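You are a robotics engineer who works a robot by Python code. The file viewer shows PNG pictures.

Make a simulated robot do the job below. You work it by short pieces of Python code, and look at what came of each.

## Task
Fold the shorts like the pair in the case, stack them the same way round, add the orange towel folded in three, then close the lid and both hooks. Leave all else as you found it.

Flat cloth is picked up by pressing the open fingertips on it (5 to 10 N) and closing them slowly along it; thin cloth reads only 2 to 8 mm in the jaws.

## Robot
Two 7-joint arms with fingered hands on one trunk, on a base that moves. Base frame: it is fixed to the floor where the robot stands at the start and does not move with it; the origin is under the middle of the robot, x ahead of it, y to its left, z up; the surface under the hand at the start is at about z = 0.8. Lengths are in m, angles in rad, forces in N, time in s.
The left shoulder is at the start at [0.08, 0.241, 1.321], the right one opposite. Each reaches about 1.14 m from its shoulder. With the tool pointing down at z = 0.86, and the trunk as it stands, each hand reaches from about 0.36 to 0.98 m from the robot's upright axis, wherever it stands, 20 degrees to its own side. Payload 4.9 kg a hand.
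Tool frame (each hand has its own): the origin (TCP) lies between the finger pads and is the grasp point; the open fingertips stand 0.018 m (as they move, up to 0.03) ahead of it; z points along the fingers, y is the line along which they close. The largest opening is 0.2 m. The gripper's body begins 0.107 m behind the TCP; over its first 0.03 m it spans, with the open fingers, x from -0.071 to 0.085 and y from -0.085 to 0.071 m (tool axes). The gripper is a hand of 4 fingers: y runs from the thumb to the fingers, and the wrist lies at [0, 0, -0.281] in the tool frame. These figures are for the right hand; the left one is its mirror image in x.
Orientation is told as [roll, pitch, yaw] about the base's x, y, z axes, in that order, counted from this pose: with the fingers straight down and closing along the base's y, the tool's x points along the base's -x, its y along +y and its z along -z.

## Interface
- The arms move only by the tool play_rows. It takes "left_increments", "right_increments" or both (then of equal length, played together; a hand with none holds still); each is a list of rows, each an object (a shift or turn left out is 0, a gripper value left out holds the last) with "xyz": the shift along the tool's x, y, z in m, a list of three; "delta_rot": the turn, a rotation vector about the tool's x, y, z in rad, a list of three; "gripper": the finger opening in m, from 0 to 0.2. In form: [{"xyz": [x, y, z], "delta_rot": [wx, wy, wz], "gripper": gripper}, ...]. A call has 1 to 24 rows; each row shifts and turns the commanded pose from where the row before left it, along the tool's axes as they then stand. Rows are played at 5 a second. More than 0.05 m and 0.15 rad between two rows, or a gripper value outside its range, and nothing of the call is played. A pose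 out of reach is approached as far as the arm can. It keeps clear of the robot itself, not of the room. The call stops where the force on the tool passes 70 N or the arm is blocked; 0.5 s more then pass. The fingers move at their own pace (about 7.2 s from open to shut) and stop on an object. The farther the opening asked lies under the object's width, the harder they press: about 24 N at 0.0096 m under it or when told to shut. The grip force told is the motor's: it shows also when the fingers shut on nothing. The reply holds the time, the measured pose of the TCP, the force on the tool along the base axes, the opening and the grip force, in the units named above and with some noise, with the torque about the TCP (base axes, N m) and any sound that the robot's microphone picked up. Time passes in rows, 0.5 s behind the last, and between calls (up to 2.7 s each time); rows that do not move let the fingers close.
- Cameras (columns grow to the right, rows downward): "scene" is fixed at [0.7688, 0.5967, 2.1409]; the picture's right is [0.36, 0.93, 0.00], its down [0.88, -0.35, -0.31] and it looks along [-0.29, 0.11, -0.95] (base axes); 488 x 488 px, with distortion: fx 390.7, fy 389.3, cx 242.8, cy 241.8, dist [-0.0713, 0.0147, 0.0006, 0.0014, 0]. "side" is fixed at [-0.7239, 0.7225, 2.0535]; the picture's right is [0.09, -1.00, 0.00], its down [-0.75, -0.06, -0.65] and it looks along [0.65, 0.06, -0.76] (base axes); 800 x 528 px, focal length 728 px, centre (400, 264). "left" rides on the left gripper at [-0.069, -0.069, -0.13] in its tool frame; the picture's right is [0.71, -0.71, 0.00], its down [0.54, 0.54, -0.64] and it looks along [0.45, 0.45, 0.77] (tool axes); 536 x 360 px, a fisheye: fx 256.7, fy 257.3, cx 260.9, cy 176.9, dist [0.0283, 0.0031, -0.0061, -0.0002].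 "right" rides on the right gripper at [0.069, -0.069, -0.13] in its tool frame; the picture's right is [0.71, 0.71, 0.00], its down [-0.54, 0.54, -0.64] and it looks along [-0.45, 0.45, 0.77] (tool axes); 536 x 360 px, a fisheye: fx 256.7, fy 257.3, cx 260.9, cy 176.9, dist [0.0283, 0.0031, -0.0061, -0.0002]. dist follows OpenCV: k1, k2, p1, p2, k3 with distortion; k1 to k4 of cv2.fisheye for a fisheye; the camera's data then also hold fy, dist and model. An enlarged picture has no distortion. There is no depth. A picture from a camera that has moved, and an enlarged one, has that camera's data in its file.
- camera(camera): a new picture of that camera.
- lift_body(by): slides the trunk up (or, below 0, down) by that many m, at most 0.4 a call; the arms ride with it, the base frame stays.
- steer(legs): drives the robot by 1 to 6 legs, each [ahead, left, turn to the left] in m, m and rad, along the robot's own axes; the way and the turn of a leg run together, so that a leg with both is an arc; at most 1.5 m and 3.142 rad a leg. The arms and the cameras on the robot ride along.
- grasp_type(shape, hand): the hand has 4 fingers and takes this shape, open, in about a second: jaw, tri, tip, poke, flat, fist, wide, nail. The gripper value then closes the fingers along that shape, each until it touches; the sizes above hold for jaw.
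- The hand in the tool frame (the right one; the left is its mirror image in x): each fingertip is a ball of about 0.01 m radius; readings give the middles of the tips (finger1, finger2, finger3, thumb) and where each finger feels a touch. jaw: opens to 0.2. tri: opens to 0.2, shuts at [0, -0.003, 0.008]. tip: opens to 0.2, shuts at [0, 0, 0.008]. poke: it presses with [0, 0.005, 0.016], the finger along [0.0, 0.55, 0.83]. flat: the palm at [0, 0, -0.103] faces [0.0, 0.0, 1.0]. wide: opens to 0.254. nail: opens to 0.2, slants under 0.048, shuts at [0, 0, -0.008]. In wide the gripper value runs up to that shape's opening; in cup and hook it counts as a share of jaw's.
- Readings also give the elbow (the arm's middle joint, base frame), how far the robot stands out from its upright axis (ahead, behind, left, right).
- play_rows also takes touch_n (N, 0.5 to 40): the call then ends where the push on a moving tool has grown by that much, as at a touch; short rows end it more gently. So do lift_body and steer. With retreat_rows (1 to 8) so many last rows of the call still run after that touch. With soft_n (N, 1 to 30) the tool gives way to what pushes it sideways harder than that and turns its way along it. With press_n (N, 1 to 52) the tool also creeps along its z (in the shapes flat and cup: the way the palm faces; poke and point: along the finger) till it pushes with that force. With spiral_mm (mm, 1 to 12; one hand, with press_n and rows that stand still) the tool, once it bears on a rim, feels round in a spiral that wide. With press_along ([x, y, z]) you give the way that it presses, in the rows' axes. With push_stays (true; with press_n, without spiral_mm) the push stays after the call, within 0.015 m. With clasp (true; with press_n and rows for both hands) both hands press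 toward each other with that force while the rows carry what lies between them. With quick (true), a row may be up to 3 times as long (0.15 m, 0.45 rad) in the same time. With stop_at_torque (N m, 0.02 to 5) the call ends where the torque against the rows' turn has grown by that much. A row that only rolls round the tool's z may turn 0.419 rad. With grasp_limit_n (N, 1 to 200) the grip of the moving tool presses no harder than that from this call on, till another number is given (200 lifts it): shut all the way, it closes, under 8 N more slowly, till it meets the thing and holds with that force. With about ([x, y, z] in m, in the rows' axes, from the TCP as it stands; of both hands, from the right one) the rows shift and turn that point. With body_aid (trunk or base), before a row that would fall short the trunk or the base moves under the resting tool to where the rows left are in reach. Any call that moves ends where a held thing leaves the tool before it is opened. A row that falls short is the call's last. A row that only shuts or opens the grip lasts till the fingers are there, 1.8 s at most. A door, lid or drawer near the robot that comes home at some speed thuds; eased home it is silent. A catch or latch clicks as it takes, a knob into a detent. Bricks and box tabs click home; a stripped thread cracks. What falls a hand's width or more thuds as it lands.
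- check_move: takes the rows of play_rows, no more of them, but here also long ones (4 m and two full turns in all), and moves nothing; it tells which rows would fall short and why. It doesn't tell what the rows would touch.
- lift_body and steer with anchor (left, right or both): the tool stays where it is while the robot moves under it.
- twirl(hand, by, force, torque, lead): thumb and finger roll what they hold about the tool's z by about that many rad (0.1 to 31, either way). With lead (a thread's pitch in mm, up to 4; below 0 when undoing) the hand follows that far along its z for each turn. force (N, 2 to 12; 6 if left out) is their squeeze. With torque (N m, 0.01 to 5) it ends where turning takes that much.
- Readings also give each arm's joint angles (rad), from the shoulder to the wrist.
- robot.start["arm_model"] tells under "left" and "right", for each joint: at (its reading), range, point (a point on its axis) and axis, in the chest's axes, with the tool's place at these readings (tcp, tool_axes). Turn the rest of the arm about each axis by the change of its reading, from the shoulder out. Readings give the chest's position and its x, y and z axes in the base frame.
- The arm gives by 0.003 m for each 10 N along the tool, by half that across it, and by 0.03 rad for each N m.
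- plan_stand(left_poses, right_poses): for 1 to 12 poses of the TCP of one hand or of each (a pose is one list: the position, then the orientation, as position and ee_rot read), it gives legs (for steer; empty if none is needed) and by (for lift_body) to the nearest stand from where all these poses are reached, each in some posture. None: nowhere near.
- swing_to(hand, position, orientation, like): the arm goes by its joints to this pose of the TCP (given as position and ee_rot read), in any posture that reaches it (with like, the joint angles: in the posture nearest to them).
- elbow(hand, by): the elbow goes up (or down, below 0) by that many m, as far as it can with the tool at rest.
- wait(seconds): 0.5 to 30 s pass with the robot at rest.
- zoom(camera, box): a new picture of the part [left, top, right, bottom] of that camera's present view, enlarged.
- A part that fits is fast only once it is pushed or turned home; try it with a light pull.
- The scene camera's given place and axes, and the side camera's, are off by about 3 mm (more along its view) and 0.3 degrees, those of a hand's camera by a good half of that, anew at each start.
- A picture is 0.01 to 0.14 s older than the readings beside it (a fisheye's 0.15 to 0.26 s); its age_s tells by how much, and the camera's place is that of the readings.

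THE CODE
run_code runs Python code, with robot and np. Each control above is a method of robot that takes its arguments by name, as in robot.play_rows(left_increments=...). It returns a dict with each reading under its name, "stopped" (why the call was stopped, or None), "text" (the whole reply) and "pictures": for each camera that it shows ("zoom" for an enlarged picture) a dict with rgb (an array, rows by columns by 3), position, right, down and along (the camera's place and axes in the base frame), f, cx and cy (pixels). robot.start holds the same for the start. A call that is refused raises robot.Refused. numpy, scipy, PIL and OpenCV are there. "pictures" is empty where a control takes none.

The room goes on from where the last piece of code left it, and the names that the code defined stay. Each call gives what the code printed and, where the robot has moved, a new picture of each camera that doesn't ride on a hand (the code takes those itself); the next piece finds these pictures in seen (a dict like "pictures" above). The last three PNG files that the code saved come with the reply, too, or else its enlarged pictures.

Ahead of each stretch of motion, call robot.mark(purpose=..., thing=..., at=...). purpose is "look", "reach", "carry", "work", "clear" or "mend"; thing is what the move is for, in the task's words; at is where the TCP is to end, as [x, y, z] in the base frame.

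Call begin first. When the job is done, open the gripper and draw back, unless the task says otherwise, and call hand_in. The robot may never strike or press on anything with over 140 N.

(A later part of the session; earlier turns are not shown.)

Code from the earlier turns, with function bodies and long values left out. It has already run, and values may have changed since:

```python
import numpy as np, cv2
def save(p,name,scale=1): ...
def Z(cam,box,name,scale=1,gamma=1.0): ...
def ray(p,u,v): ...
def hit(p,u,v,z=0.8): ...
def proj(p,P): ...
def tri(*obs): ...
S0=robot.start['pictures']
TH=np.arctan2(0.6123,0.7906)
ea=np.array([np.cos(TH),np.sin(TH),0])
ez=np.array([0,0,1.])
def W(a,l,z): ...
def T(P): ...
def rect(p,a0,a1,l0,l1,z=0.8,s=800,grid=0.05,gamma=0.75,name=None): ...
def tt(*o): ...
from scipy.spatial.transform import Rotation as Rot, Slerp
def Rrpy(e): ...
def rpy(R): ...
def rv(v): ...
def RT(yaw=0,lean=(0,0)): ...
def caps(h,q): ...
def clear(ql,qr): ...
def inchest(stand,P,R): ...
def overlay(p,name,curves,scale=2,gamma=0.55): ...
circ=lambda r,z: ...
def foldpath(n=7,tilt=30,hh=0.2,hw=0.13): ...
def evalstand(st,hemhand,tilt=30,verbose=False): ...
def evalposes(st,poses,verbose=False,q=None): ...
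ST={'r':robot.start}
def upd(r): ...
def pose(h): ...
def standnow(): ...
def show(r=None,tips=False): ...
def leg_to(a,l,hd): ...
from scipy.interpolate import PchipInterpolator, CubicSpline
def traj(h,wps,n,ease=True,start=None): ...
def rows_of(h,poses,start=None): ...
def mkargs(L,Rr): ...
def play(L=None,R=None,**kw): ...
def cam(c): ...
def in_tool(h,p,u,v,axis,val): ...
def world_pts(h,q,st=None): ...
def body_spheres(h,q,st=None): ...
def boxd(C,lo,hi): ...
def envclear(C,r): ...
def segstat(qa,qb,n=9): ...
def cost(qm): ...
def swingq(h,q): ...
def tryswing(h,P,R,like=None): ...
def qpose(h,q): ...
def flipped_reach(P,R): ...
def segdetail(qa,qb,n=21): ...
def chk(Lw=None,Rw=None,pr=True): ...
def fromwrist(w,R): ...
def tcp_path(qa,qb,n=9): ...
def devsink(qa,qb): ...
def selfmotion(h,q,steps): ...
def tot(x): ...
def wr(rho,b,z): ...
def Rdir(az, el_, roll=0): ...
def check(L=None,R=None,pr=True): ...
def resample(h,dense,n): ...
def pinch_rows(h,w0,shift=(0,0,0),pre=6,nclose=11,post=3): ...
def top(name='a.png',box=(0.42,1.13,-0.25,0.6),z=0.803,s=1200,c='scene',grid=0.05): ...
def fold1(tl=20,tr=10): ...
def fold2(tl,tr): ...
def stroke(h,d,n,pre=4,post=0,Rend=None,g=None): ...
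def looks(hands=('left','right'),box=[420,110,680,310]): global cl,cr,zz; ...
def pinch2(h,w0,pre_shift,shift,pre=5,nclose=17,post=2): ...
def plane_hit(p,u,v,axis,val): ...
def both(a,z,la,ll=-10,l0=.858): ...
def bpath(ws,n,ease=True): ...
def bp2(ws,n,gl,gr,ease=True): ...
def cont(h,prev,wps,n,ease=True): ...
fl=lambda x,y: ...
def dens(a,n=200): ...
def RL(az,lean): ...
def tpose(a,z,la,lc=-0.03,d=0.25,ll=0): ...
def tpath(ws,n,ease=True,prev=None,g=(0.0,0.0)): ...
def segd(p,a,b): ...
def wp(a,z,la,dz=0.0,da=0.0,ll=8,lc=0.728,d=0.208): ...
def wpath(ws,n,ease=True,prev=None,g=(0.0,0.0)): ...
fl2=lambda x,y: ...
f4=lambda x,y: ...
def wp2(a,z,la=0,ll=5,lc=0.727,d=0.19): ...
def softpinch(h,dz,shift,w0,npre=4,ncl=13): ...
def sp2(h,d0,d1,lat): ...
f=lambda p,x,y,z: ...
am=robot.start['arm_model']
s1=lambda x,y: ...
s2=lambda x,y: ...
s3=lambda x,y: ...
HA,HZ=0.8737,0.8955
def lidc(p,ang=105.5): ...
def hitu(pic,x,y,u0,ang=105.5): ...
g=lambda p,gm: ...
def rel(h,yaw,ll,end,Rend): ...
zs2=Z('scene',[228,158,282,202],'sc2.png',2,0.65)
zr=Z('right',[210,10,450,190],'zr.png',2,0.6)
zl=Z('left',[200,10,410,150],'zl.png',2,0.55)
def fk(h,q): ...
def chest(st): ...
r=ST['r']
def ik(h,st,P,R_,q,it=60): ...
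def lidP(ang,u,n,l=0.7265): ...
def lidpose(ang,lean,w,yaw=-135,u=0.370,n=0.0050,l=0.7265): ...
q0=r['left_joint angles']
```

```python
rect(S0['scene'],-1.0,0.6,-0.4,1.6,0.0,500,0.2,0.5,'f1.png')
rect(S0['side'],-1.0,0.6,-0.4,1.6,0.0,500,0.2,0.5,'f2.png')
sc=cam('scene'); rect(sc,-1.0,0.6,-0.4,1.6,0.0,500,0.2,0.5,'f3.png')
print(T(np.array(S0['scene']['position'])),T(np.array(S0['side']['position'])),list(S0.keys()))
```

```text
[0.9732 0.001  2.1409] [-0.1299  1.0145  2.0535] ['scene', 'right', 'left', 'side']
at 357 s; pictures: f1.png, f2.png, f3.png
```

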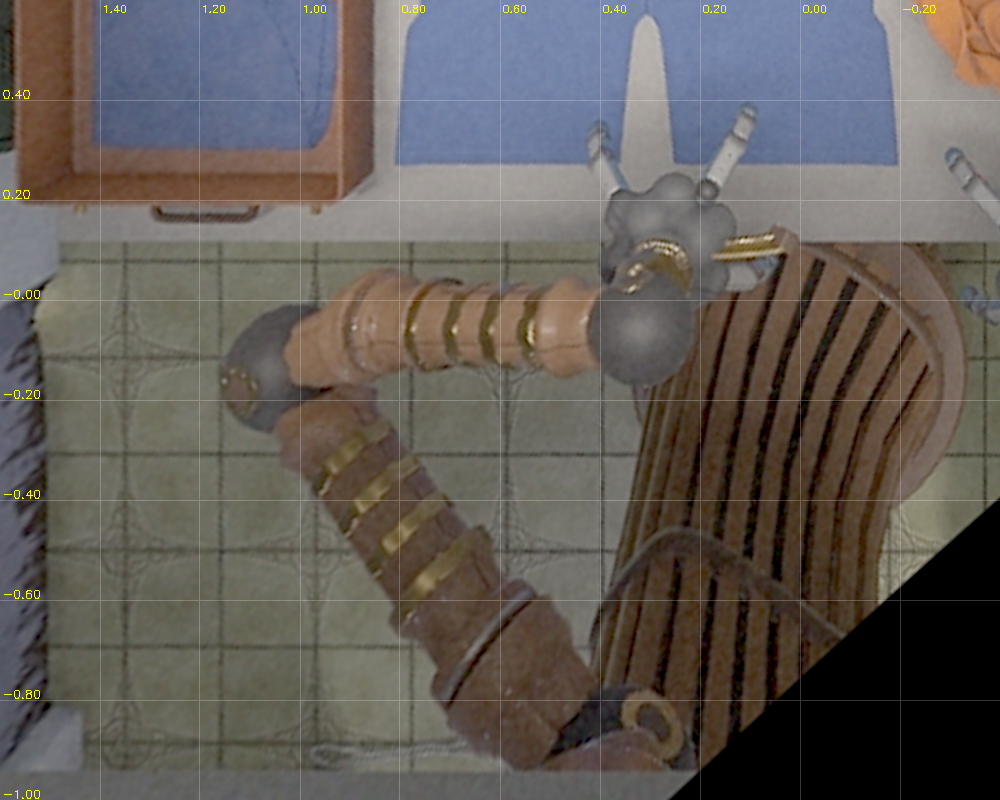

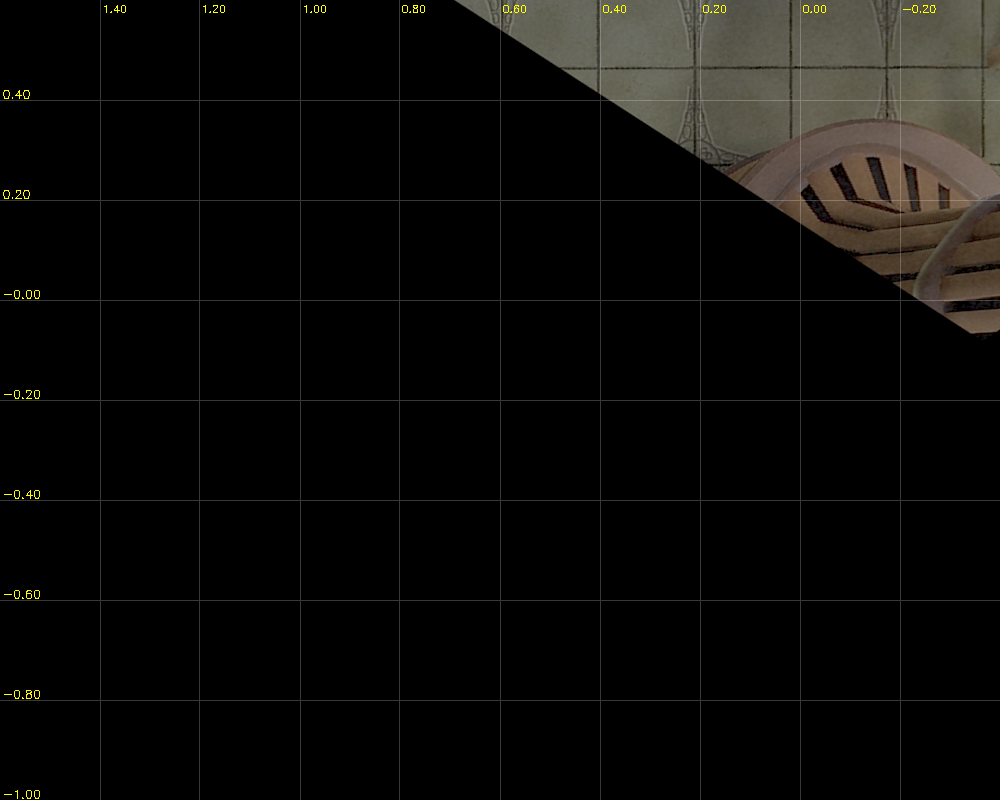

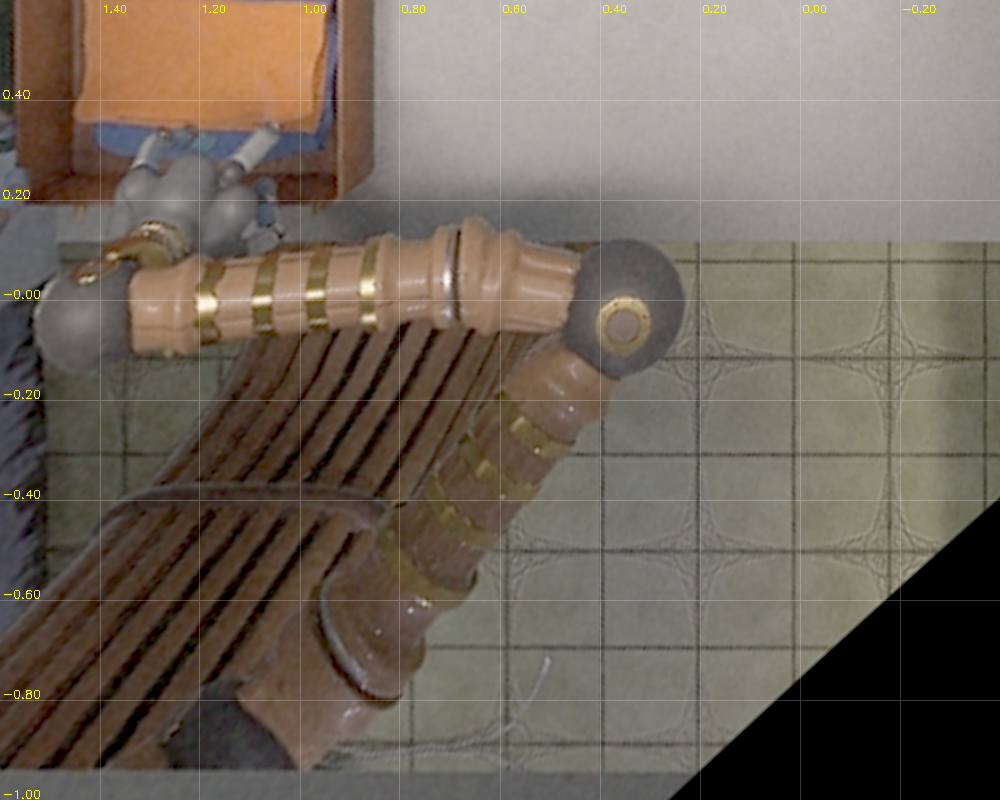

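```python
def lidfar(ang,lean,w,yaw=-135,u=0.371,n=0.0325,l=0.7265):
    R_=RT(yaw,(-lean,0)); la=np.radians(lean); zt=np.sin(la)*ea-np.cos(la)*ez; ft=np.cos(la)*ea+np.sin(la)*ez
    return lidP(ang,u,n,l)-ft*(w/2+0.01)/np.sqrt(2)-0.008*zt,R_
def run(h,st,seq,q):
    for P,R_ in seq:
        q,e1,e2,pts=ik(h,st,P,R_,q); print('  ',T(P).round(3),q.round(2),round(e1,4),'elb',pts[3].round(2),'wr',pts[5].round(2))
    return q
st0=tuple(standnow())
q=run('left',st0,[(W(0.8,0.78,1.3),RT(-170,(0,0))),lidfar(105.5,0,0.06)+(),lidfar(90,0,0.044)]+[lidpose(a,ln,0.044) for a,ln in[(75,7),(60,16)]],q0)
for a0 in(-0.14,-0.2):
    st=(a0,0.72,0,1.323); print(st)
    q2=run('left',st,[lidpose(a,ln,0.044) for a,ln in[(60,16),(45,26),(30,37),(15,48),(0,60)]]+[(W(0.49,0.87,0.83),RT(-90,(-50,0)))],q)
    run('right',st,[(W(0.3,0.45,1.0),RT(-60,(-20,0))),(W(0.4,0.55,0.9),RT(-80,(-40,0))),(W(0.49,0.58,0.83),RT(-90,(-50,0)))],r['right_joint angles'])
```

```text
[0.8  0.78 1.3 ] [ 0.58  1.89 -1.32  1.63  1.92 -1.79 -0.27] 0.0 elb [0.59 1.12 1.48] wr [0.8  0.78 1.58]
   [0.976 0.726 1.252] [ 0.19  1.85 -1.55  0.91  1.78 -1.76 -0.05] 0.0 elb [0.65 0.97 1.45] wr [0.98 0.73 1.53]
   [0.884 0.727 1.274] [ 0.37  1.88 -1.45  1.32  1.85 -1.76  0.21] 0.0 elb [0.63 1.04 1.47] wr [0.88 0.73 1.56]
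   [0.804 0.726 1.265] [ 0.52  1.9  -1.38  1.72  1.81 -1.66  0.45] 0.0 elb [0.6  1.1  1.48] wr [0.77 0.73 1.54]
   [0.713 0.727 1.232] [ 0.62  1.9  -1.34  2.12  1.69 -1.58  0.75] 0.0 elb [0.59 1.14 1.48] wr [0.64 0.73 1.5 ]
(-0.14, 0.72, 0, 1.323)
   [0.713 0.727 1.232] [ 0.27  1.81 -1.5   1.21  1.54 -1.56  0.16] 0.0 elb [0.37 1.04 1.43] wr [0.64 0.73 1.5 ]
   [0.632 0.726 1.178] [ 0.45  1.77 -1.53  1.72  1.35 -1.45  0.52] 0.0 elb [0.35 1.11 1.42] wr [0.51 0.73 1.43]
   [0.569 0.726 1.105] [ 0.5   1.71 -1.66  2.06  1.01 -1.44  0.85] 0.0 elb [0.35 1.13 1.39] wr [0.4  0.73 1.33]
   [0.527 0.727 1.018] [ 0.46  1.6  -1.89  2.21  0.58 -1.53  1.12] 0.0 elb [0.36 1.12 1.32] wr [0.32 0.73 1.21]
   [0.508 0.727 0.924] [ 0.4   1.41 -2.15  2.17  0.13 -1.66  1.28] 0.0 elb [0.36 1.09 1.23] wr [0.26 0.73 1.06]
   [0.49 0.87 0.83] [ 0.93  1.18 -2.21  2.19 -0.03 -1.36  1.69] 0.0 elb [0.21 1.26 1.13] wr [0.27 0.87 1.01]
   [0.3  0.45 1.  ] [ 1.36  1.42 -1.75  2.57  1.   -1.56  0.81] 0.0628 elb [0.07 0.05 1.25] wr [0.25 0.43 1.25]
   [0.4  0.55 0.9 ] [ 1.12  1.09 -2.08  2.49  0.2  -1.58  1.24] 0.0 elb [0.14 0.14 1.1 ] wr [0.22 0.55 1.12]
   [0.49 0.58 0.83] [ 1.08  0.91 -2.12  2.19 -0.1  -1.36  1.37] 0.0 elb [0.13 0.19 1.03] wr [0.27 0.58 1.01]
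(-0.2, 0.72, 0, 1.323)
   [0.713 0.727 1.232] [ 0.15  1.79 -1.52  0.9   1.52 -1.54 -0.03] 0.0 elb [0.32 0.98 1.42] wr [0.64 0.73 1.5 ]
   [0.632 0.726 1.178] [ 0.39  1.76 -1.55  1.52  1.34 -1.42  0.38] 0.0 elb [0.3  1.08 1.41] wr [0.51 0.73 1.43]
   [0.569 0.726 1.105] [ 0.48  1.69 -1.66  1.89  1.01 -1.38  0.73] 0.0 elb [0.29 1.12 1.38] wr [0.4  0.73 1.33]
   [0.527 0.727 1.018] [ 0.47  1.57 -1.85  2.07  0.59 -1.44  1.  ] 0.0 elb [0.3  1.13 1.31] wr [0.32 0.73 1.21]
   [0.508 0.727 0.924] [ 0.44  1.38 -2.08  2.05  0.12 -1.53  1.17] 0.0 elb [0.29 1.11 1.22] wr [0.26 0.73 1.06]
   [0.49 0.87 0.83] [ 0.92  1.12 -2.09  2.07  0.03 -1.26  1.56] 0.0 elb [0.15 1.25 1.11] wr [0.27 0.87 1.01]
   [0.3  0.45 1.  ] [ 1.28  1.4  -1.7   2.55  1.04 -1.54  0.75] 0.0 elb [0.05 0.07 1.24] wr [0.2  0.45 1.26]
   [0.4  0.55 0.9 ] [ 1.08  1.08 -1.97  2.36  0.28 -1.51  1.17] 0.0 elb [0.1  0.15 1.1 ] wr [0.22 0.55 1.12]
   [0.49 0.58 0.83] [ 1.02  0.89 -1.98  2.06 -0.03 -1.29  1.29] 0.0 elb [0.09 0.21 1.03] wr [0.27 0.58 1.01]
at 357 s; pictures: none, as the robot has not moved
```

```python
robot.mark(purpose='reach',thing='lid',at=list(map(float,W(0.974,0.7265,1.253))))
L1=traj('left',[(0.33,W(0.725,0.805,1.185),RT(-185,(-5,5)),0.064),(0.68,W(0.865,0.745,1.288),RT(-150,(-3,1)),0.064),(0.9,W(0.950,0.728,1.298),RT(-137,(0,0)),0.064),(1,W(0.970,0.7265,1.292),RT(-135,(0,0)),0.064)],20)
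R1=traj('right',[(1,W(0.66,0.44,1.0),RT(-75,(-25,-8)),None)],20)
if check(L1,R1):
    r=play(L1,R1); show()
    cl=cam('left');save(g(cl,0.55),'l.png',2)
    zt1=Z('side',[150,30,270,130],'t1.png',1.3,0.5)
    zt2=Z('scene',[365,90,425,150],'t2.png',2,0.5)
```

```text
check: every row is in reach
t 362.3 stopped None stand [0.141 0.689 0.116 1.323]
  left T [0.9692 0.726  1.292 ] zT [ 0.  0. -1.] yT [ 0.71 -0.71  0.  ] F [-0.5 -0.1 -0.6] w 0.0638 gf 0.1 q [ 0.19  1.89 -1.51  0.9   1.78 -1.81 -0.04] elb [0.64 0.97 1.47]
  right T [0.6595 0.4404 1.0003] zT [ 0.42  0.14 -0.9 ] yT [0.87 0.22 0.44] F [-1.9 -0.7 -0.8] w 0.0541 gf 0.1 q [ 1.37  1.23 -1.67  2.57  0.95 -1.5   0.9 ] elb [0.34 0.05 1.17]
  | left joints allow a turn about the tool's z of: [2.967, -3.142]
  | right joints allow a turn about the tool's z of: [2.443, -3.316]
at 362 s; pictures: scene, side, l.png, t1.png, t2.png
```

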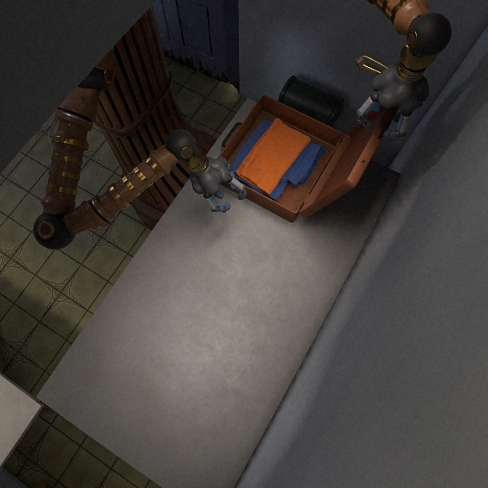

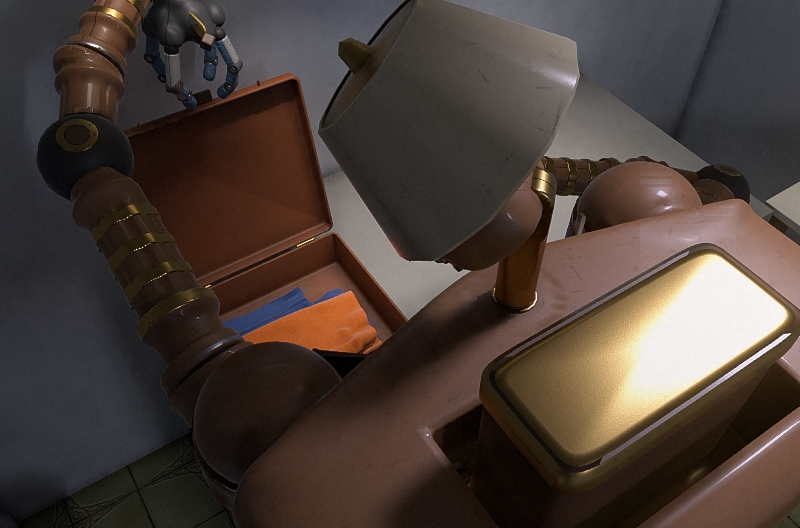

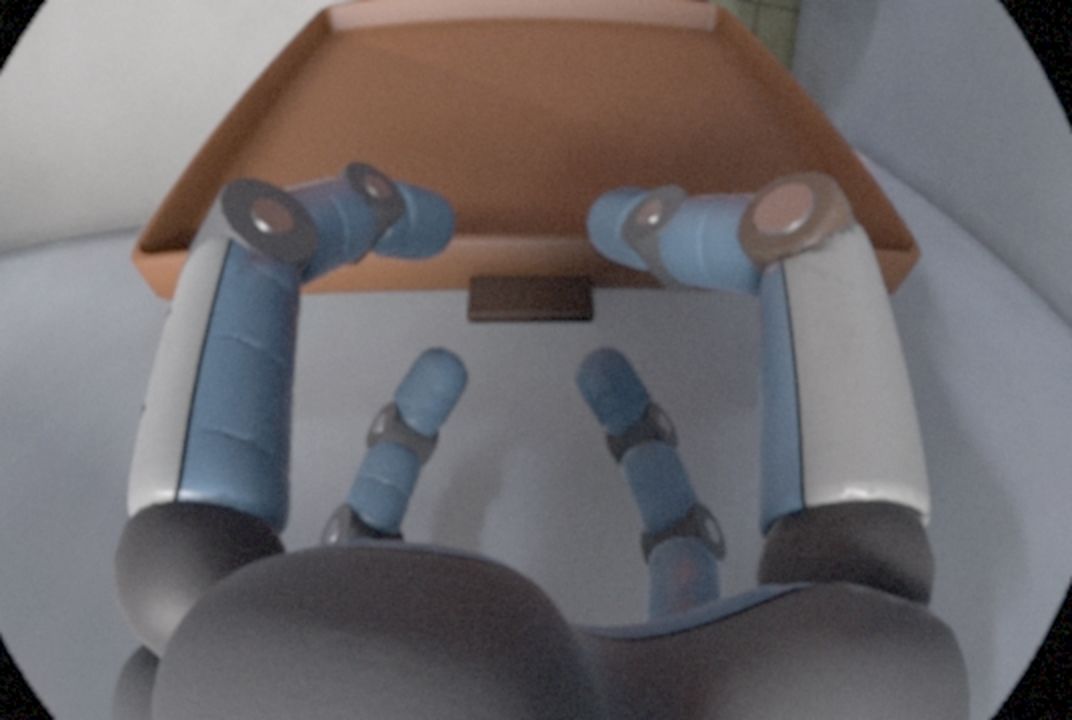

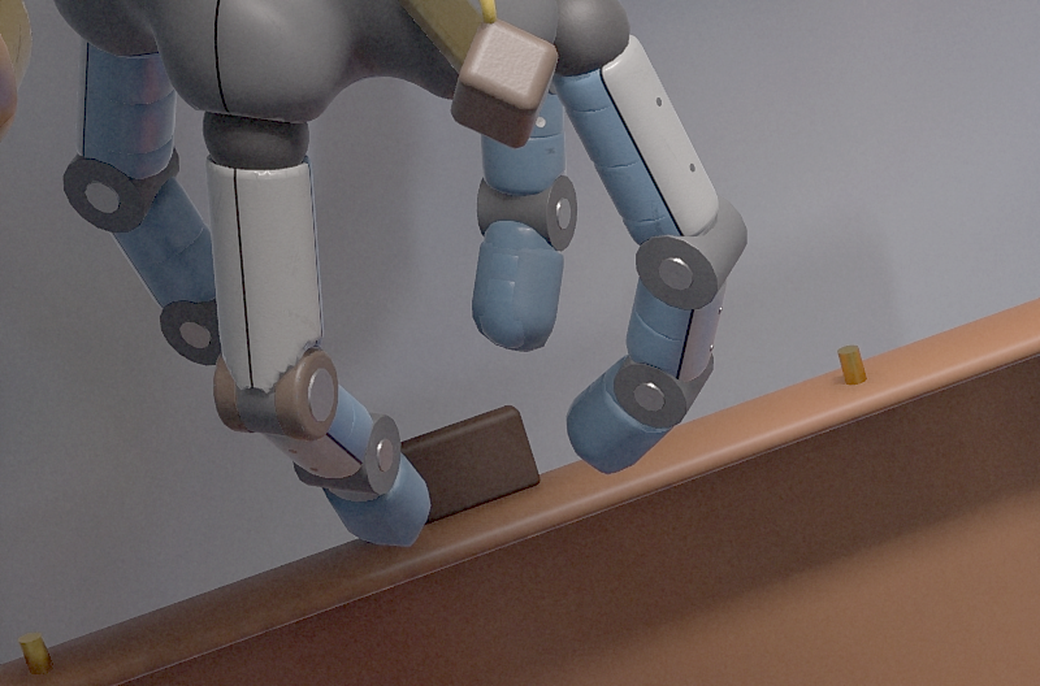

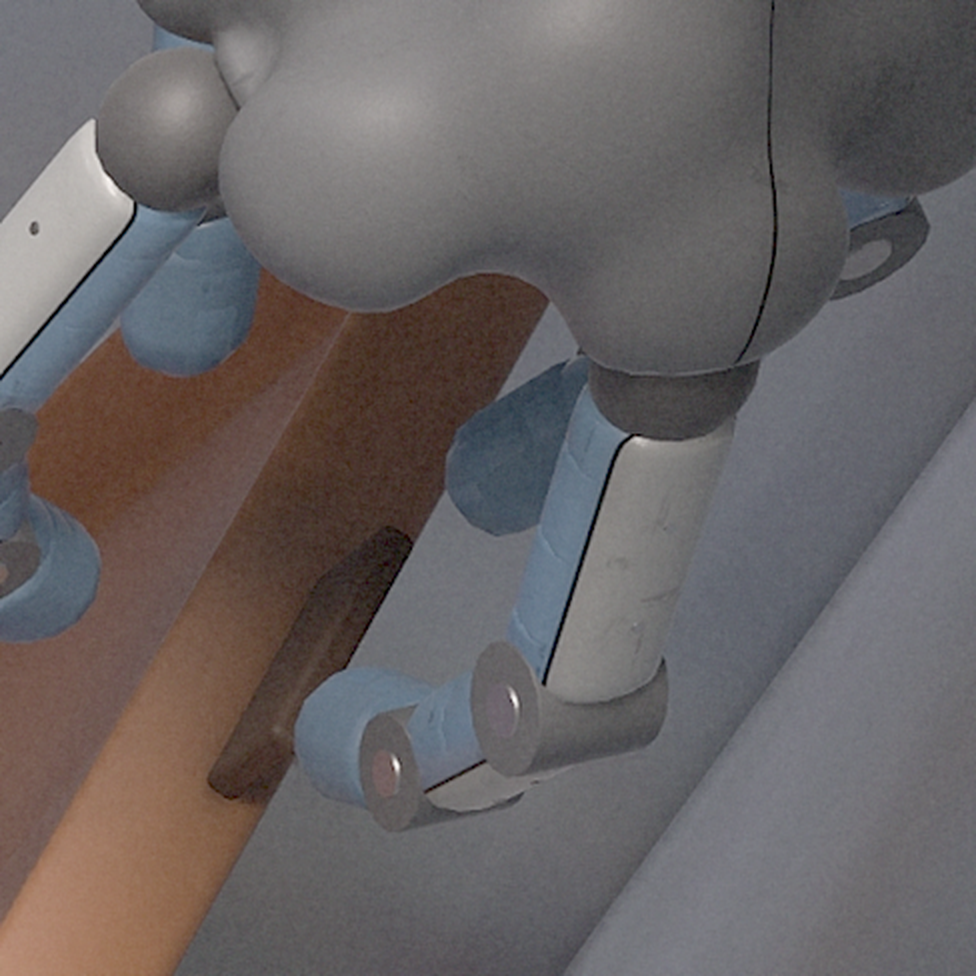

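```python
zl=Z('left',[205,105,325,185],'zl.png',2,0.5)
P,R_=pose('left'); tipsW=[P+R_@np.array(t) for t in ST['r']['left_fingertips']]
def overlay(p,pts,name,sc,gm=0.5,rad=0.01):
    im=cv2.resize(g(p,gm),None,fx=sc,fy=sc,interpolation=cv2.INTER_CUBIC)
    for X in pts:
        uv=proj(p,[X])[0]; d=(X-np.array(p['position']))@np.array(p['along'])
        cv2.circle(im,(int(round((uv[0]+.5)*sc-.5)),int(round((uv[1]+.5)*sc-.5))),max(2,int(rad*p['f']/d*sc)),(255,255,0),1)
    save(im,name)
overlay(zt1,tipsW,'t1.png',1.3); overlay(zt2,tipsW,'t2.png',2)
print([T(t).round(4) for t in tipsW])
```

```text
[array([0.9395, 0.6965, 1.2831]), array([0.9994, 0.696 , 1.2844]), array([0.9999, 0.7556, 1.2839]), array([0.9391, 0.7561, 1.2843])]
at 362 s; pictures: zl.png, t1.png, t2.png
```

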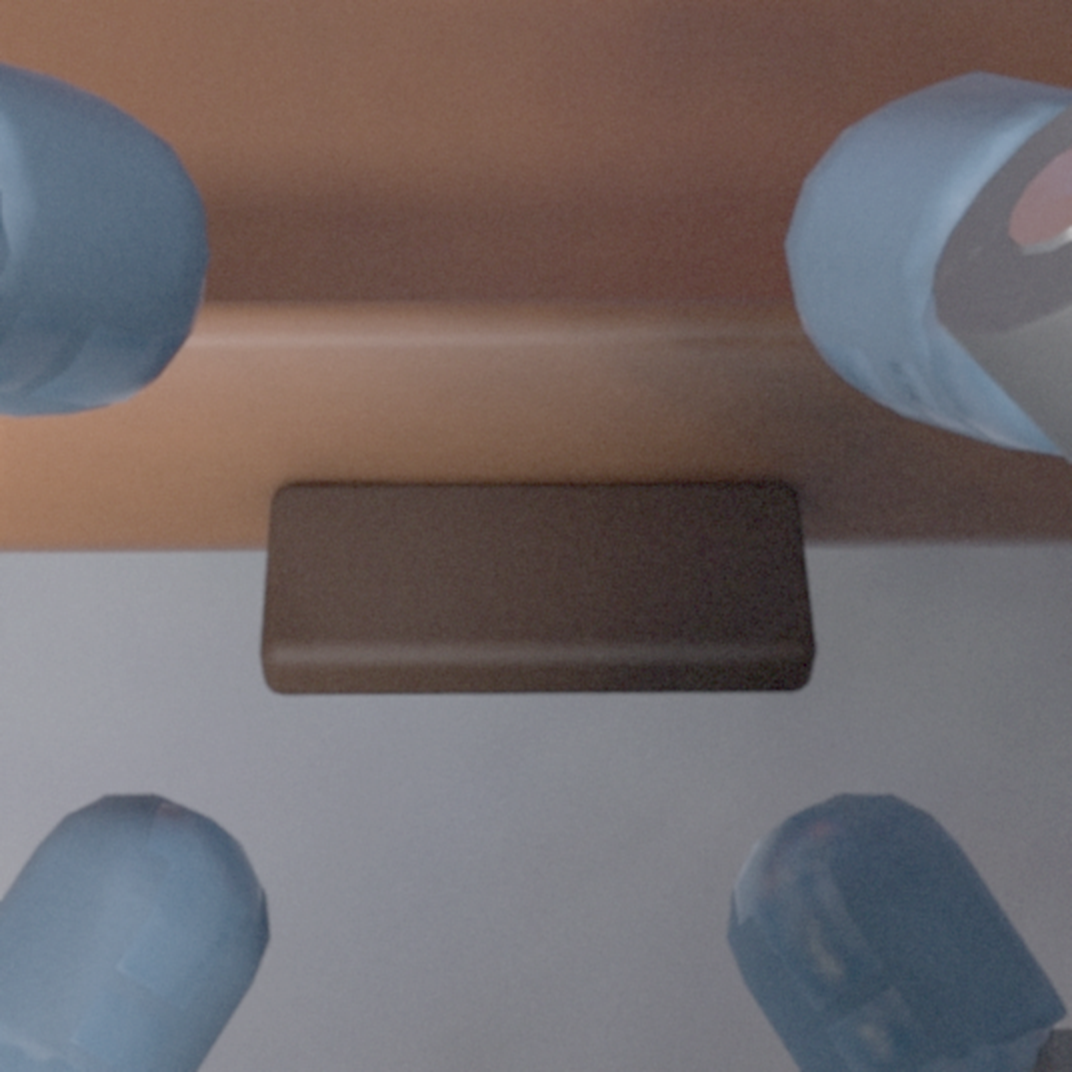

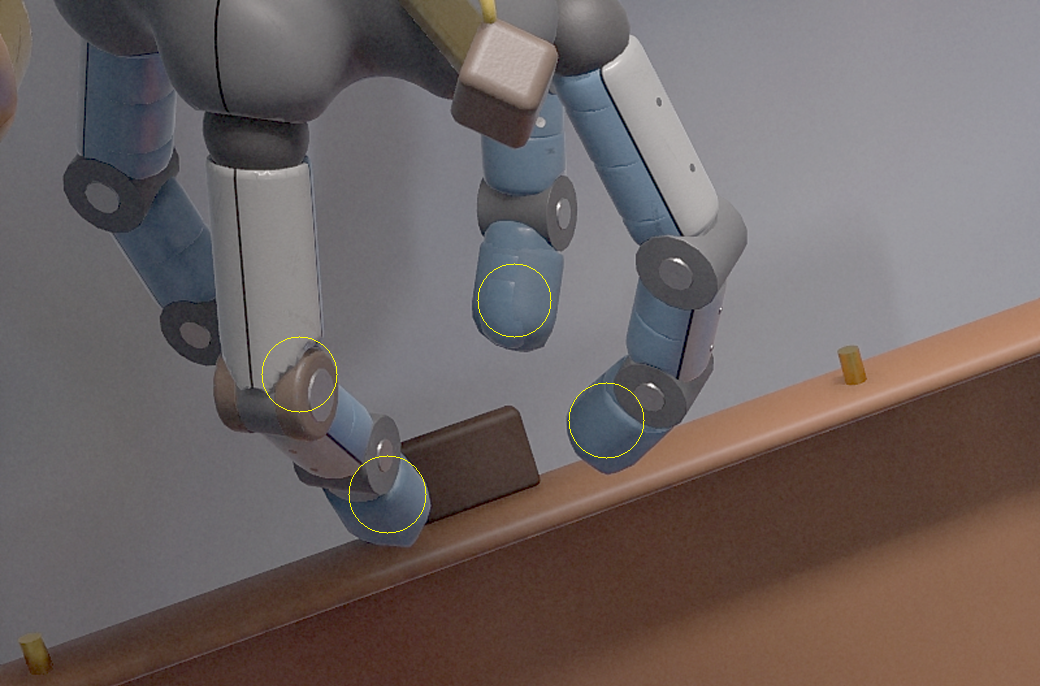

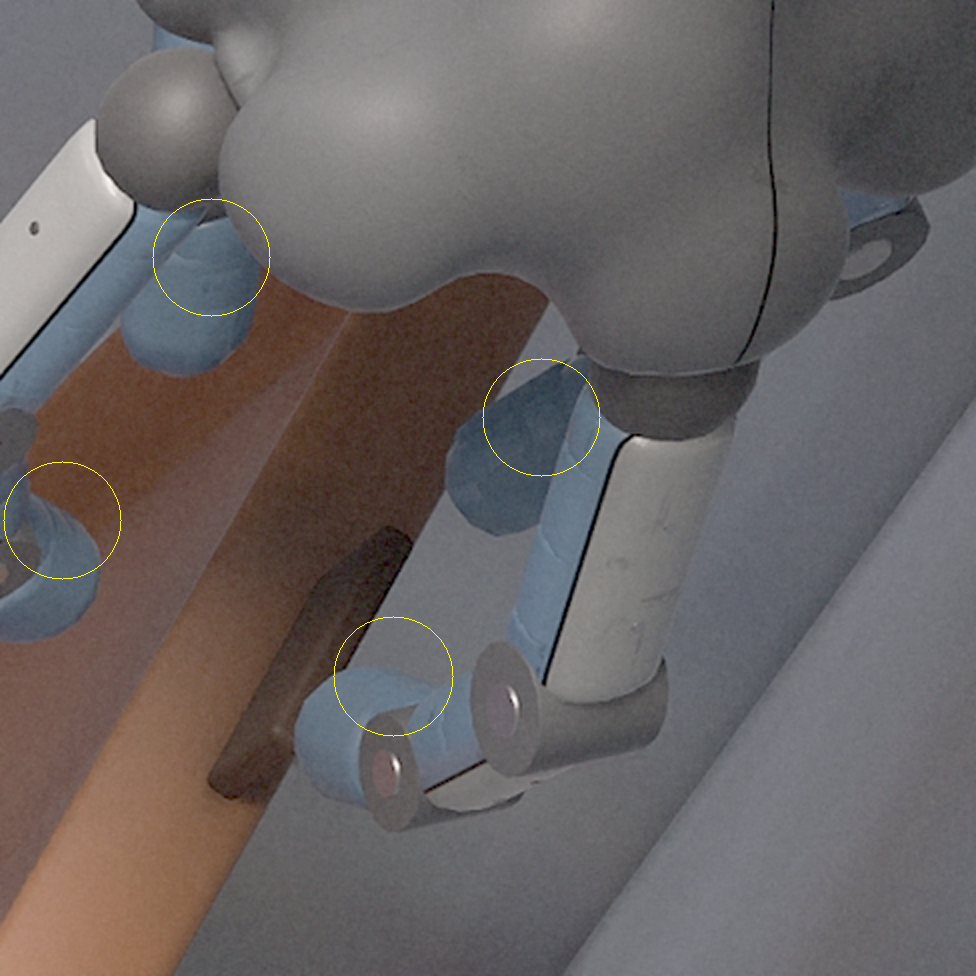

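```python
overlay(zl,tipsW,'zl.png',2)
s1=lambda x,y:(zt1,x/1.3,(y-7)/1.3); s2=lambda x,y:(zt2,(x+30)/2,(y-55)/2); s4=lambda x,y:(zl,x/2,y/2)
for nm,o in [('top L-',(s1(518,412),s2(280,735),s4(266,655))),('base L-',(s1(540,482),s2(208,780),s4(273,487))),('top L+',(s2(385,528),s4(813,650))),('base L+',(s2(315,580),s4(797,485)))]:
    p,e=tt(*o); print(nm,p,e,'lid',lidc(p))
    if len(o)==3:
        for pr in((0,1),(0,2),(1,2)):
            p,e=tt(o[pr[0]],o[pr[1]]); print('     ',pr,p,e,lidc(p))
for u0 in (0.355,0.3575,0.36):
    print(u0,'rim',lidc(hitu(zl,540/2,325/2,u0)),'base',lidc(hitu(zl,273/2,487/2,u0)),lidc(hitu(zl,797/2,485/2,u0)),'back',lidc(hitu(zl,900/2,545/2,u0-0.001)),'top',lidc(hitu(zl,263/2,655/2,u0+0.021)),lidc(hitu(zl,815/2,650/2,u0+0.021)),lidc(hitu(zl,540/2,692/2,u0+0.021)))
```

```text
top L- [0.9873 0.7051 1.2616] [0.0006 0.0016 0.0018] lid [0.3831 0.0116 0.7051]
      (0, 1) [0.9881 0.7051 1.2622] [0.0008 0.0008] [0.3839 0.0122 0.7051]
      (0, 2) [0.9825 0.7057 1.2654] [0.0003 0.0003] [0.3855 0.006  0.7057]
      (1, 2) [0.9874 0.7057 1.2607] [0.0016 0.0016] [0.3823 0.012  0.7057]
base L- [0.9807 0.7051 1.2435] [0.0003 0.0015 0.0017] lid [0.3639 0.0101 0.7051]
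      (0, 1) [0.9816 0.7053 1.2438] [0.0006 0.0006] [0.3645 0.0109 0.7053]
      (0, 2) [0.9775 0.7055 1.2461] [0.0005 0.0005] [0.3656 0.0063 0.7055]
      (1, 2) [0.9807 0.7053 1.243 ] [0.0016 0.0016] [0.3635 0.0102 0.7053]
top L+ [0.9866 0.7544 1.2598] [0.0006 0.0006] lid [0.3812 0.0114 0.7544]
base L+ [0.9807 0.7544 1.2411] [0.0005 0.0005] lid [0.3616 0.0108 0.7544]
0.355 rim [ 0.355  -0.0039  0.7296] base [0.355  0.0173 0.7034] [0.355  0.0173 0.7553] back [0.354  0.0273 0.7672] top [0.376  0.0177 0.7036] [0.376  0.0172 0.7553] [0.376  0.0235 0.7297]
0.3575 rim [ 0.3575 -0.0063  0.7295] base [0.3575 0.0147 0.7038] [0.3575 0.0146 0.7548] back [0.3565 0.0245 0.7665] top [0.3785 0.0146 0.704 ] [0.3785 0.0141 0.7548] [0.3785 0.0202 0.7296]
0.36 rim [ 0.36   -0.0086  0.7294] base [0.36   0.012  0.7042] [0.36   0.0119 0.7543] back [0.359  0.0217 0.7658] top [0.381  0.0114 0.7045] [0.381  0.011  0.7542] [0.381  0.017  0.7295]
at 362 s; pictures: zl.png
```

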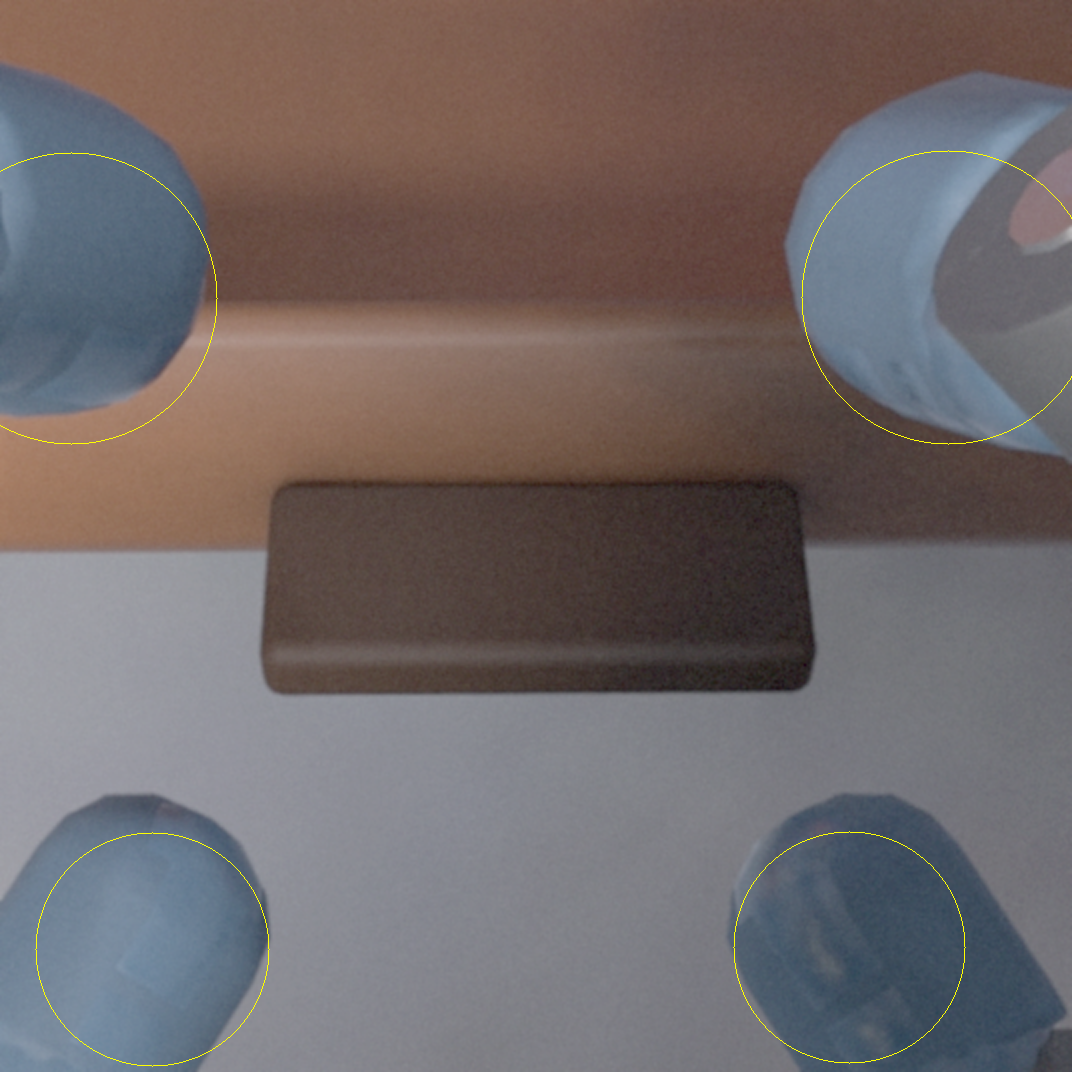

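```python
LC=0.7293
def lp(ang,lean,u=0.3725,n=0.0085,w=0.04,l=None): return lidpose(ang,lean,w,-135,u,n,l or LC)
P1,R1_=lp(103.0,-4,u=0.3715); print(T(P1))
robot.mark(purpose='reach',thing='lid',at=list(map(float,P1)))
L1=traj('left',[(0.45,P1+W(0.000,0,0.026),RT(-135,(3,0)),0.04),(1,P1,R1_,0.04)],8)
if check(L1,None):
    r=play(L1,None); show(tips=True)
    zl=Z('left',[195,95,335,215],'zl.png',2,0.5)
    zt1=Z('side',[150,30,270,130],'t1.png',1.3,0.5)
    zt2=Z('scene',[365,90,425,150],'t2.png',2,0.5)
```

```text
[0.9873 0.7293 1.2621]
check: every row is in reach
t 364.4 stopped None stand [0.141 0.689 0.116 1.323]
  left T [0.9876 0.729  1.2641] zT [-0.07  0.   -1.  ] yT [ 0.7  -0.71 -0.05] F [-2.4 -0.3  2.9] w 0.0409 gf 0.0 q [ 0.09  1.84 -1.52  0.7   1.75 -1.86 -0.16] elb [0.65 0.93 1.44]
    tips [[-0.0292, 0.0002, 0.008], [0.0005, 0.0288, 0.0073], [0.03, -0.0007, 0.0085], [0.0, -0.0293, 0.0084]]
  right T [0.6592 0.4399 1.0003] zT [ 0.42  0.14 -0.9 ] yT [0.87 0.22 0.44] F [-1.7 -0.2 -1. ] w 0.0541 gf 0.1 q [ 1.37  1.23 -1.67  2.57  0.95 -1.5   0.9 ] elb [0.34 0.04 1.17]
    tips [[0.0368, -0.0005, 0.0074], [-0.0002, 0.0376, 0.0082], [-0.0378, 0.0002, 0.008], [0.0003, -0.0372, 0.0083]]
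  | left_touch: [[-0.0268, -0.0054, 0.0188], -, -, [-0.0011, -0.0304, 0.0195]]
  | left joints allow a turn about the tool's z of: [2.793, -3.142]
at 364 s; pictures: scene, side, zl.png, t1.png, t2.png
```

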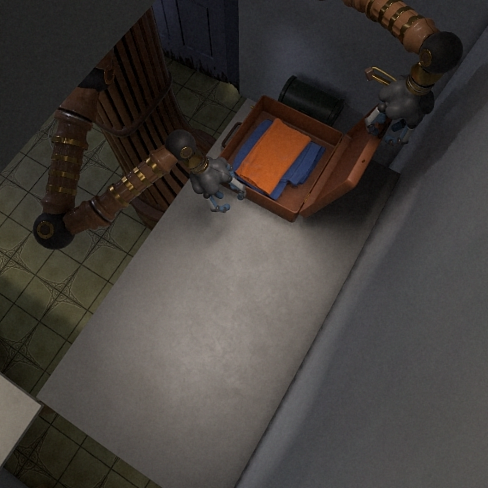

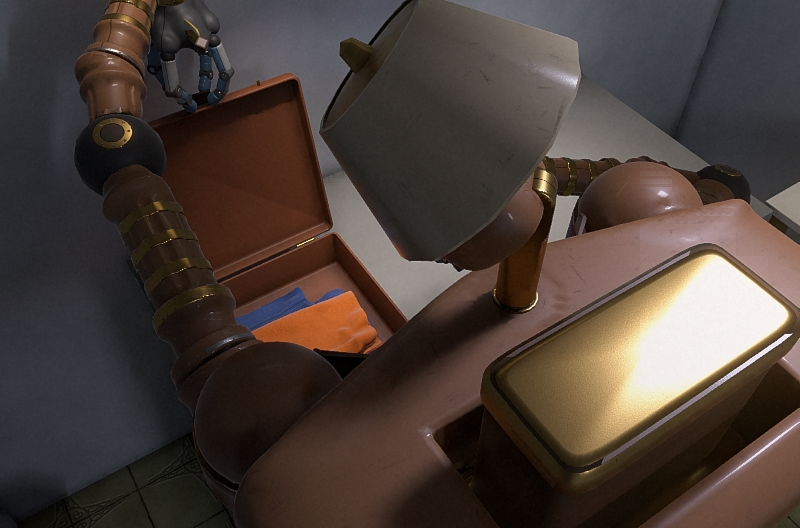

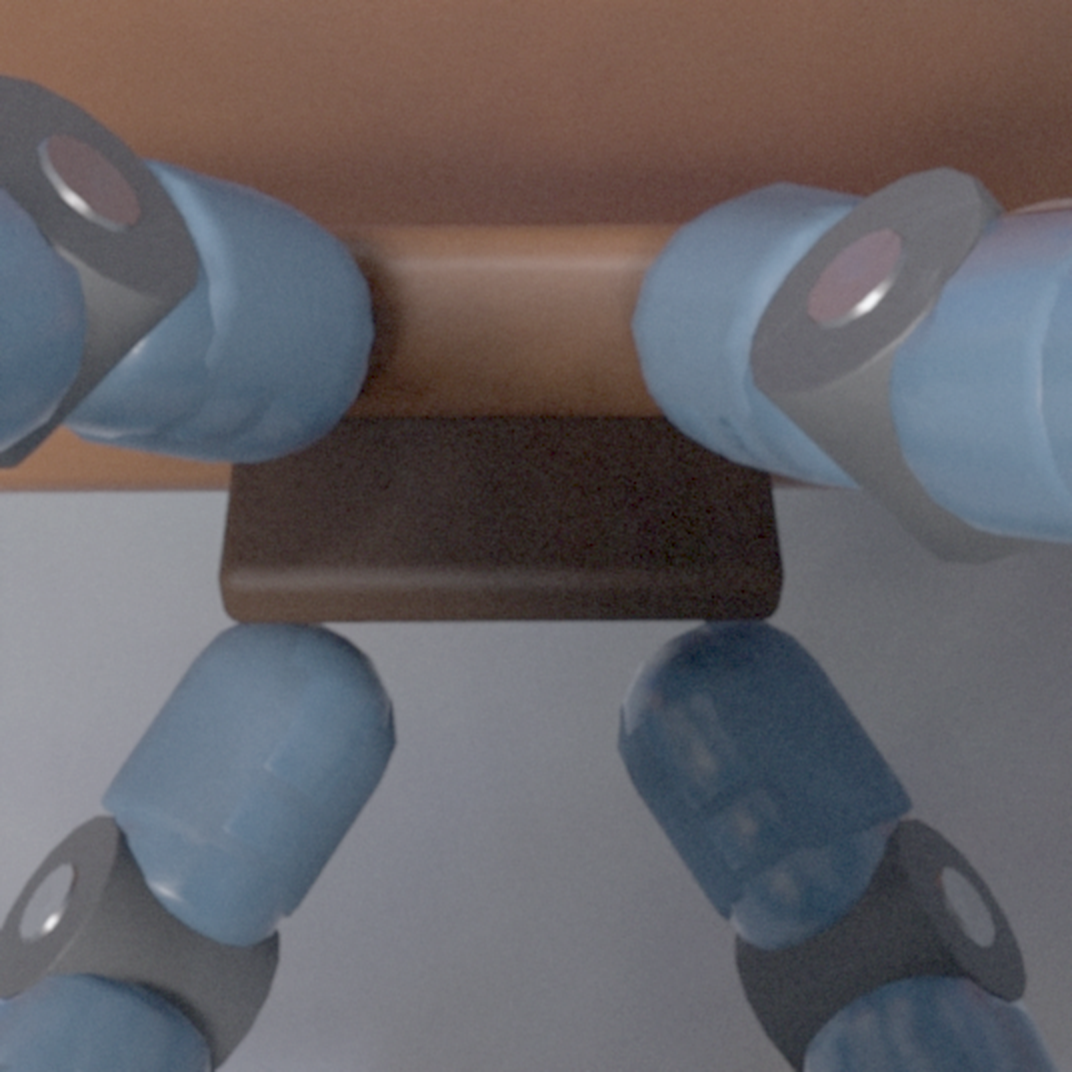

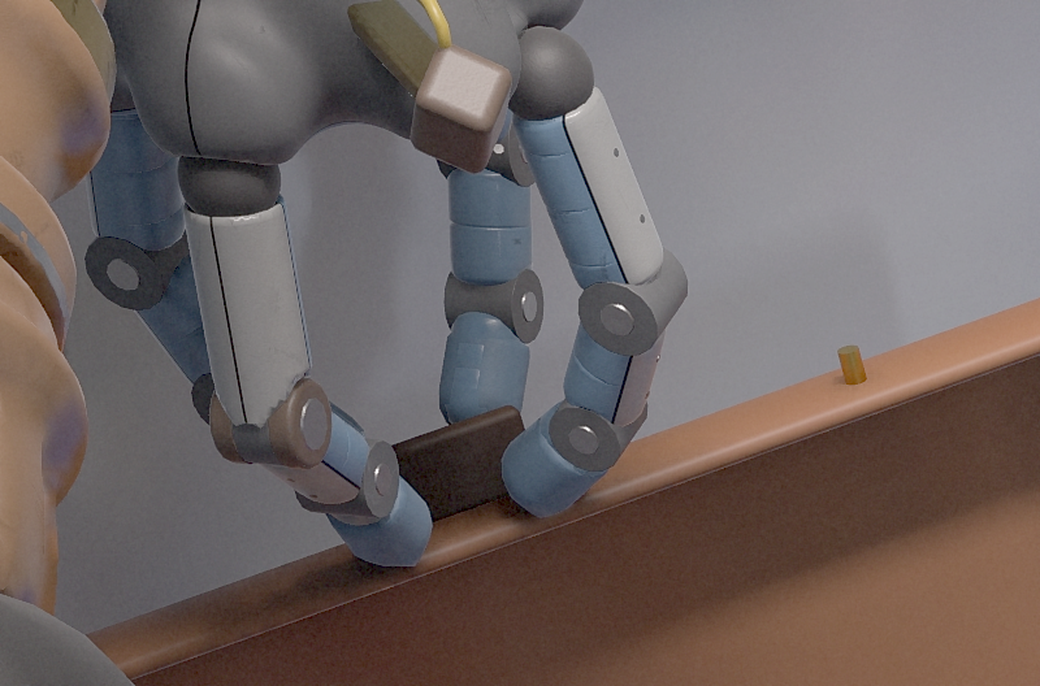

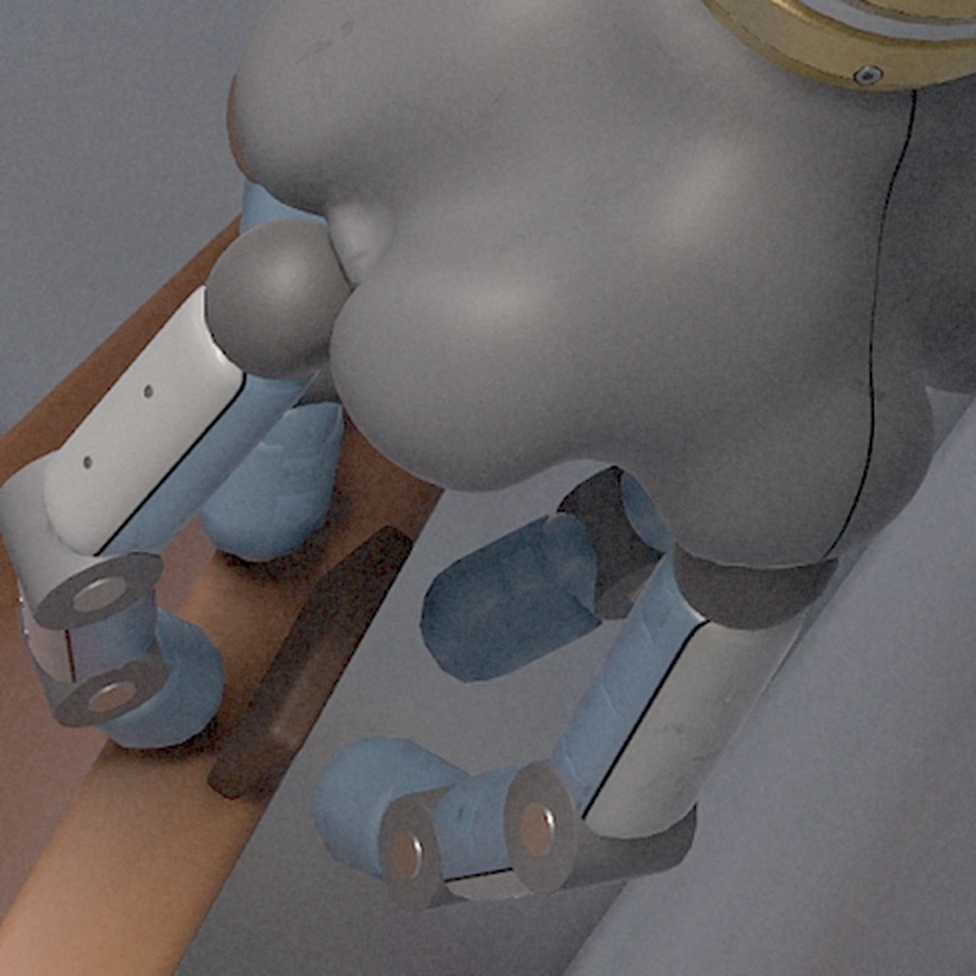

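```python
def lidpath(a0,a1,n,lean,u=0.376,nn=0.0085,ease=True,l=None,off=(0,0,0)):
    s=np.arange(1,n+1)/n
    if ease: s=0.3*s+0.7*(0.5-0.5*np.cos(np.pi*s))
    out=[]
    for x in s:
        a=a0+(a1-a0)*x; uu=u(a) if callable(u) else u
        P_,Rr=lp(a,lean(a),u=uu,n=nn,l=l); out.append((P_+W(*off),Rr,None))
    return out
lean1=PchipInterpolator([0,15,30,45,65,80,90,98,104],[60,51,41,31,17,6,-1,-4.5,-4])
uf=lambda a: float(np.interp(a,[85,95,103],[0.376,0.3745,0.3735]))
L1=lidpath(103,65,20,lambda a:float(lean1(a)),uf)
robot.mark(purpose='work',thing='lid',at=list(map(float,L1[-1][0])))
if check(L1,None):
    r=play(L1,None); show(tips=True)
    zl=Z('left',[195,95,335,215],'zl.png',2,0.5)
    cl=cam('left');save(g(cl,0.55),'l.png',2)
```

```text
check: every row is in reach
t 368.8 stopped None stand [0.141 0.689 0.116 1.323]
  left T [0.7384 0.7281 1.2554] zT [ 0.29  0.   -0.96] yT [ 0.68 -0.7   0.21] F [-4.8  1.7  8. ] w 0.0394 gf 0.1 q [ 0.61  1.9  -1.3   2.05  1.69 -1.62  0.7 ] elb [0.59 1.14 1.48]
    tips [[-0.0306, 0.0001, 0.0079], [0.0005, 0.0288, 0.0073], [0.03, -0.0007, 0.0085], [-0.0004, -0.0289, 0.0092]]
  right T [0.6587 0.44   0.9999] zT [ 0.42  0.14 -0.9 ] yT [0.87 0.22 0.44] F [-0.2  0.  -0.4] w 0.0541 gf 0.1 q [ 1.37  1.23 -1.67  2.56  0.95 -1.5   0.89] elb [0.34 0.04 1.17]
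    tips [[0.0368, -0.0005, 0.0074], [-0.0002, 0.0376, 0.0082], [-0.0378, 0.0002, 0.008], [0.0003, -0.0372, 0.0083]]
  | left_touch: [-, [-0.0011, 0.0268, 0.0186], [0.0271, -0.0027, 0.0189], -]
  | left joints allow a turn about the tool's z of: [3.665, -2.269]
at 369 s; pictures: scene, side, zl.png, l.png
```

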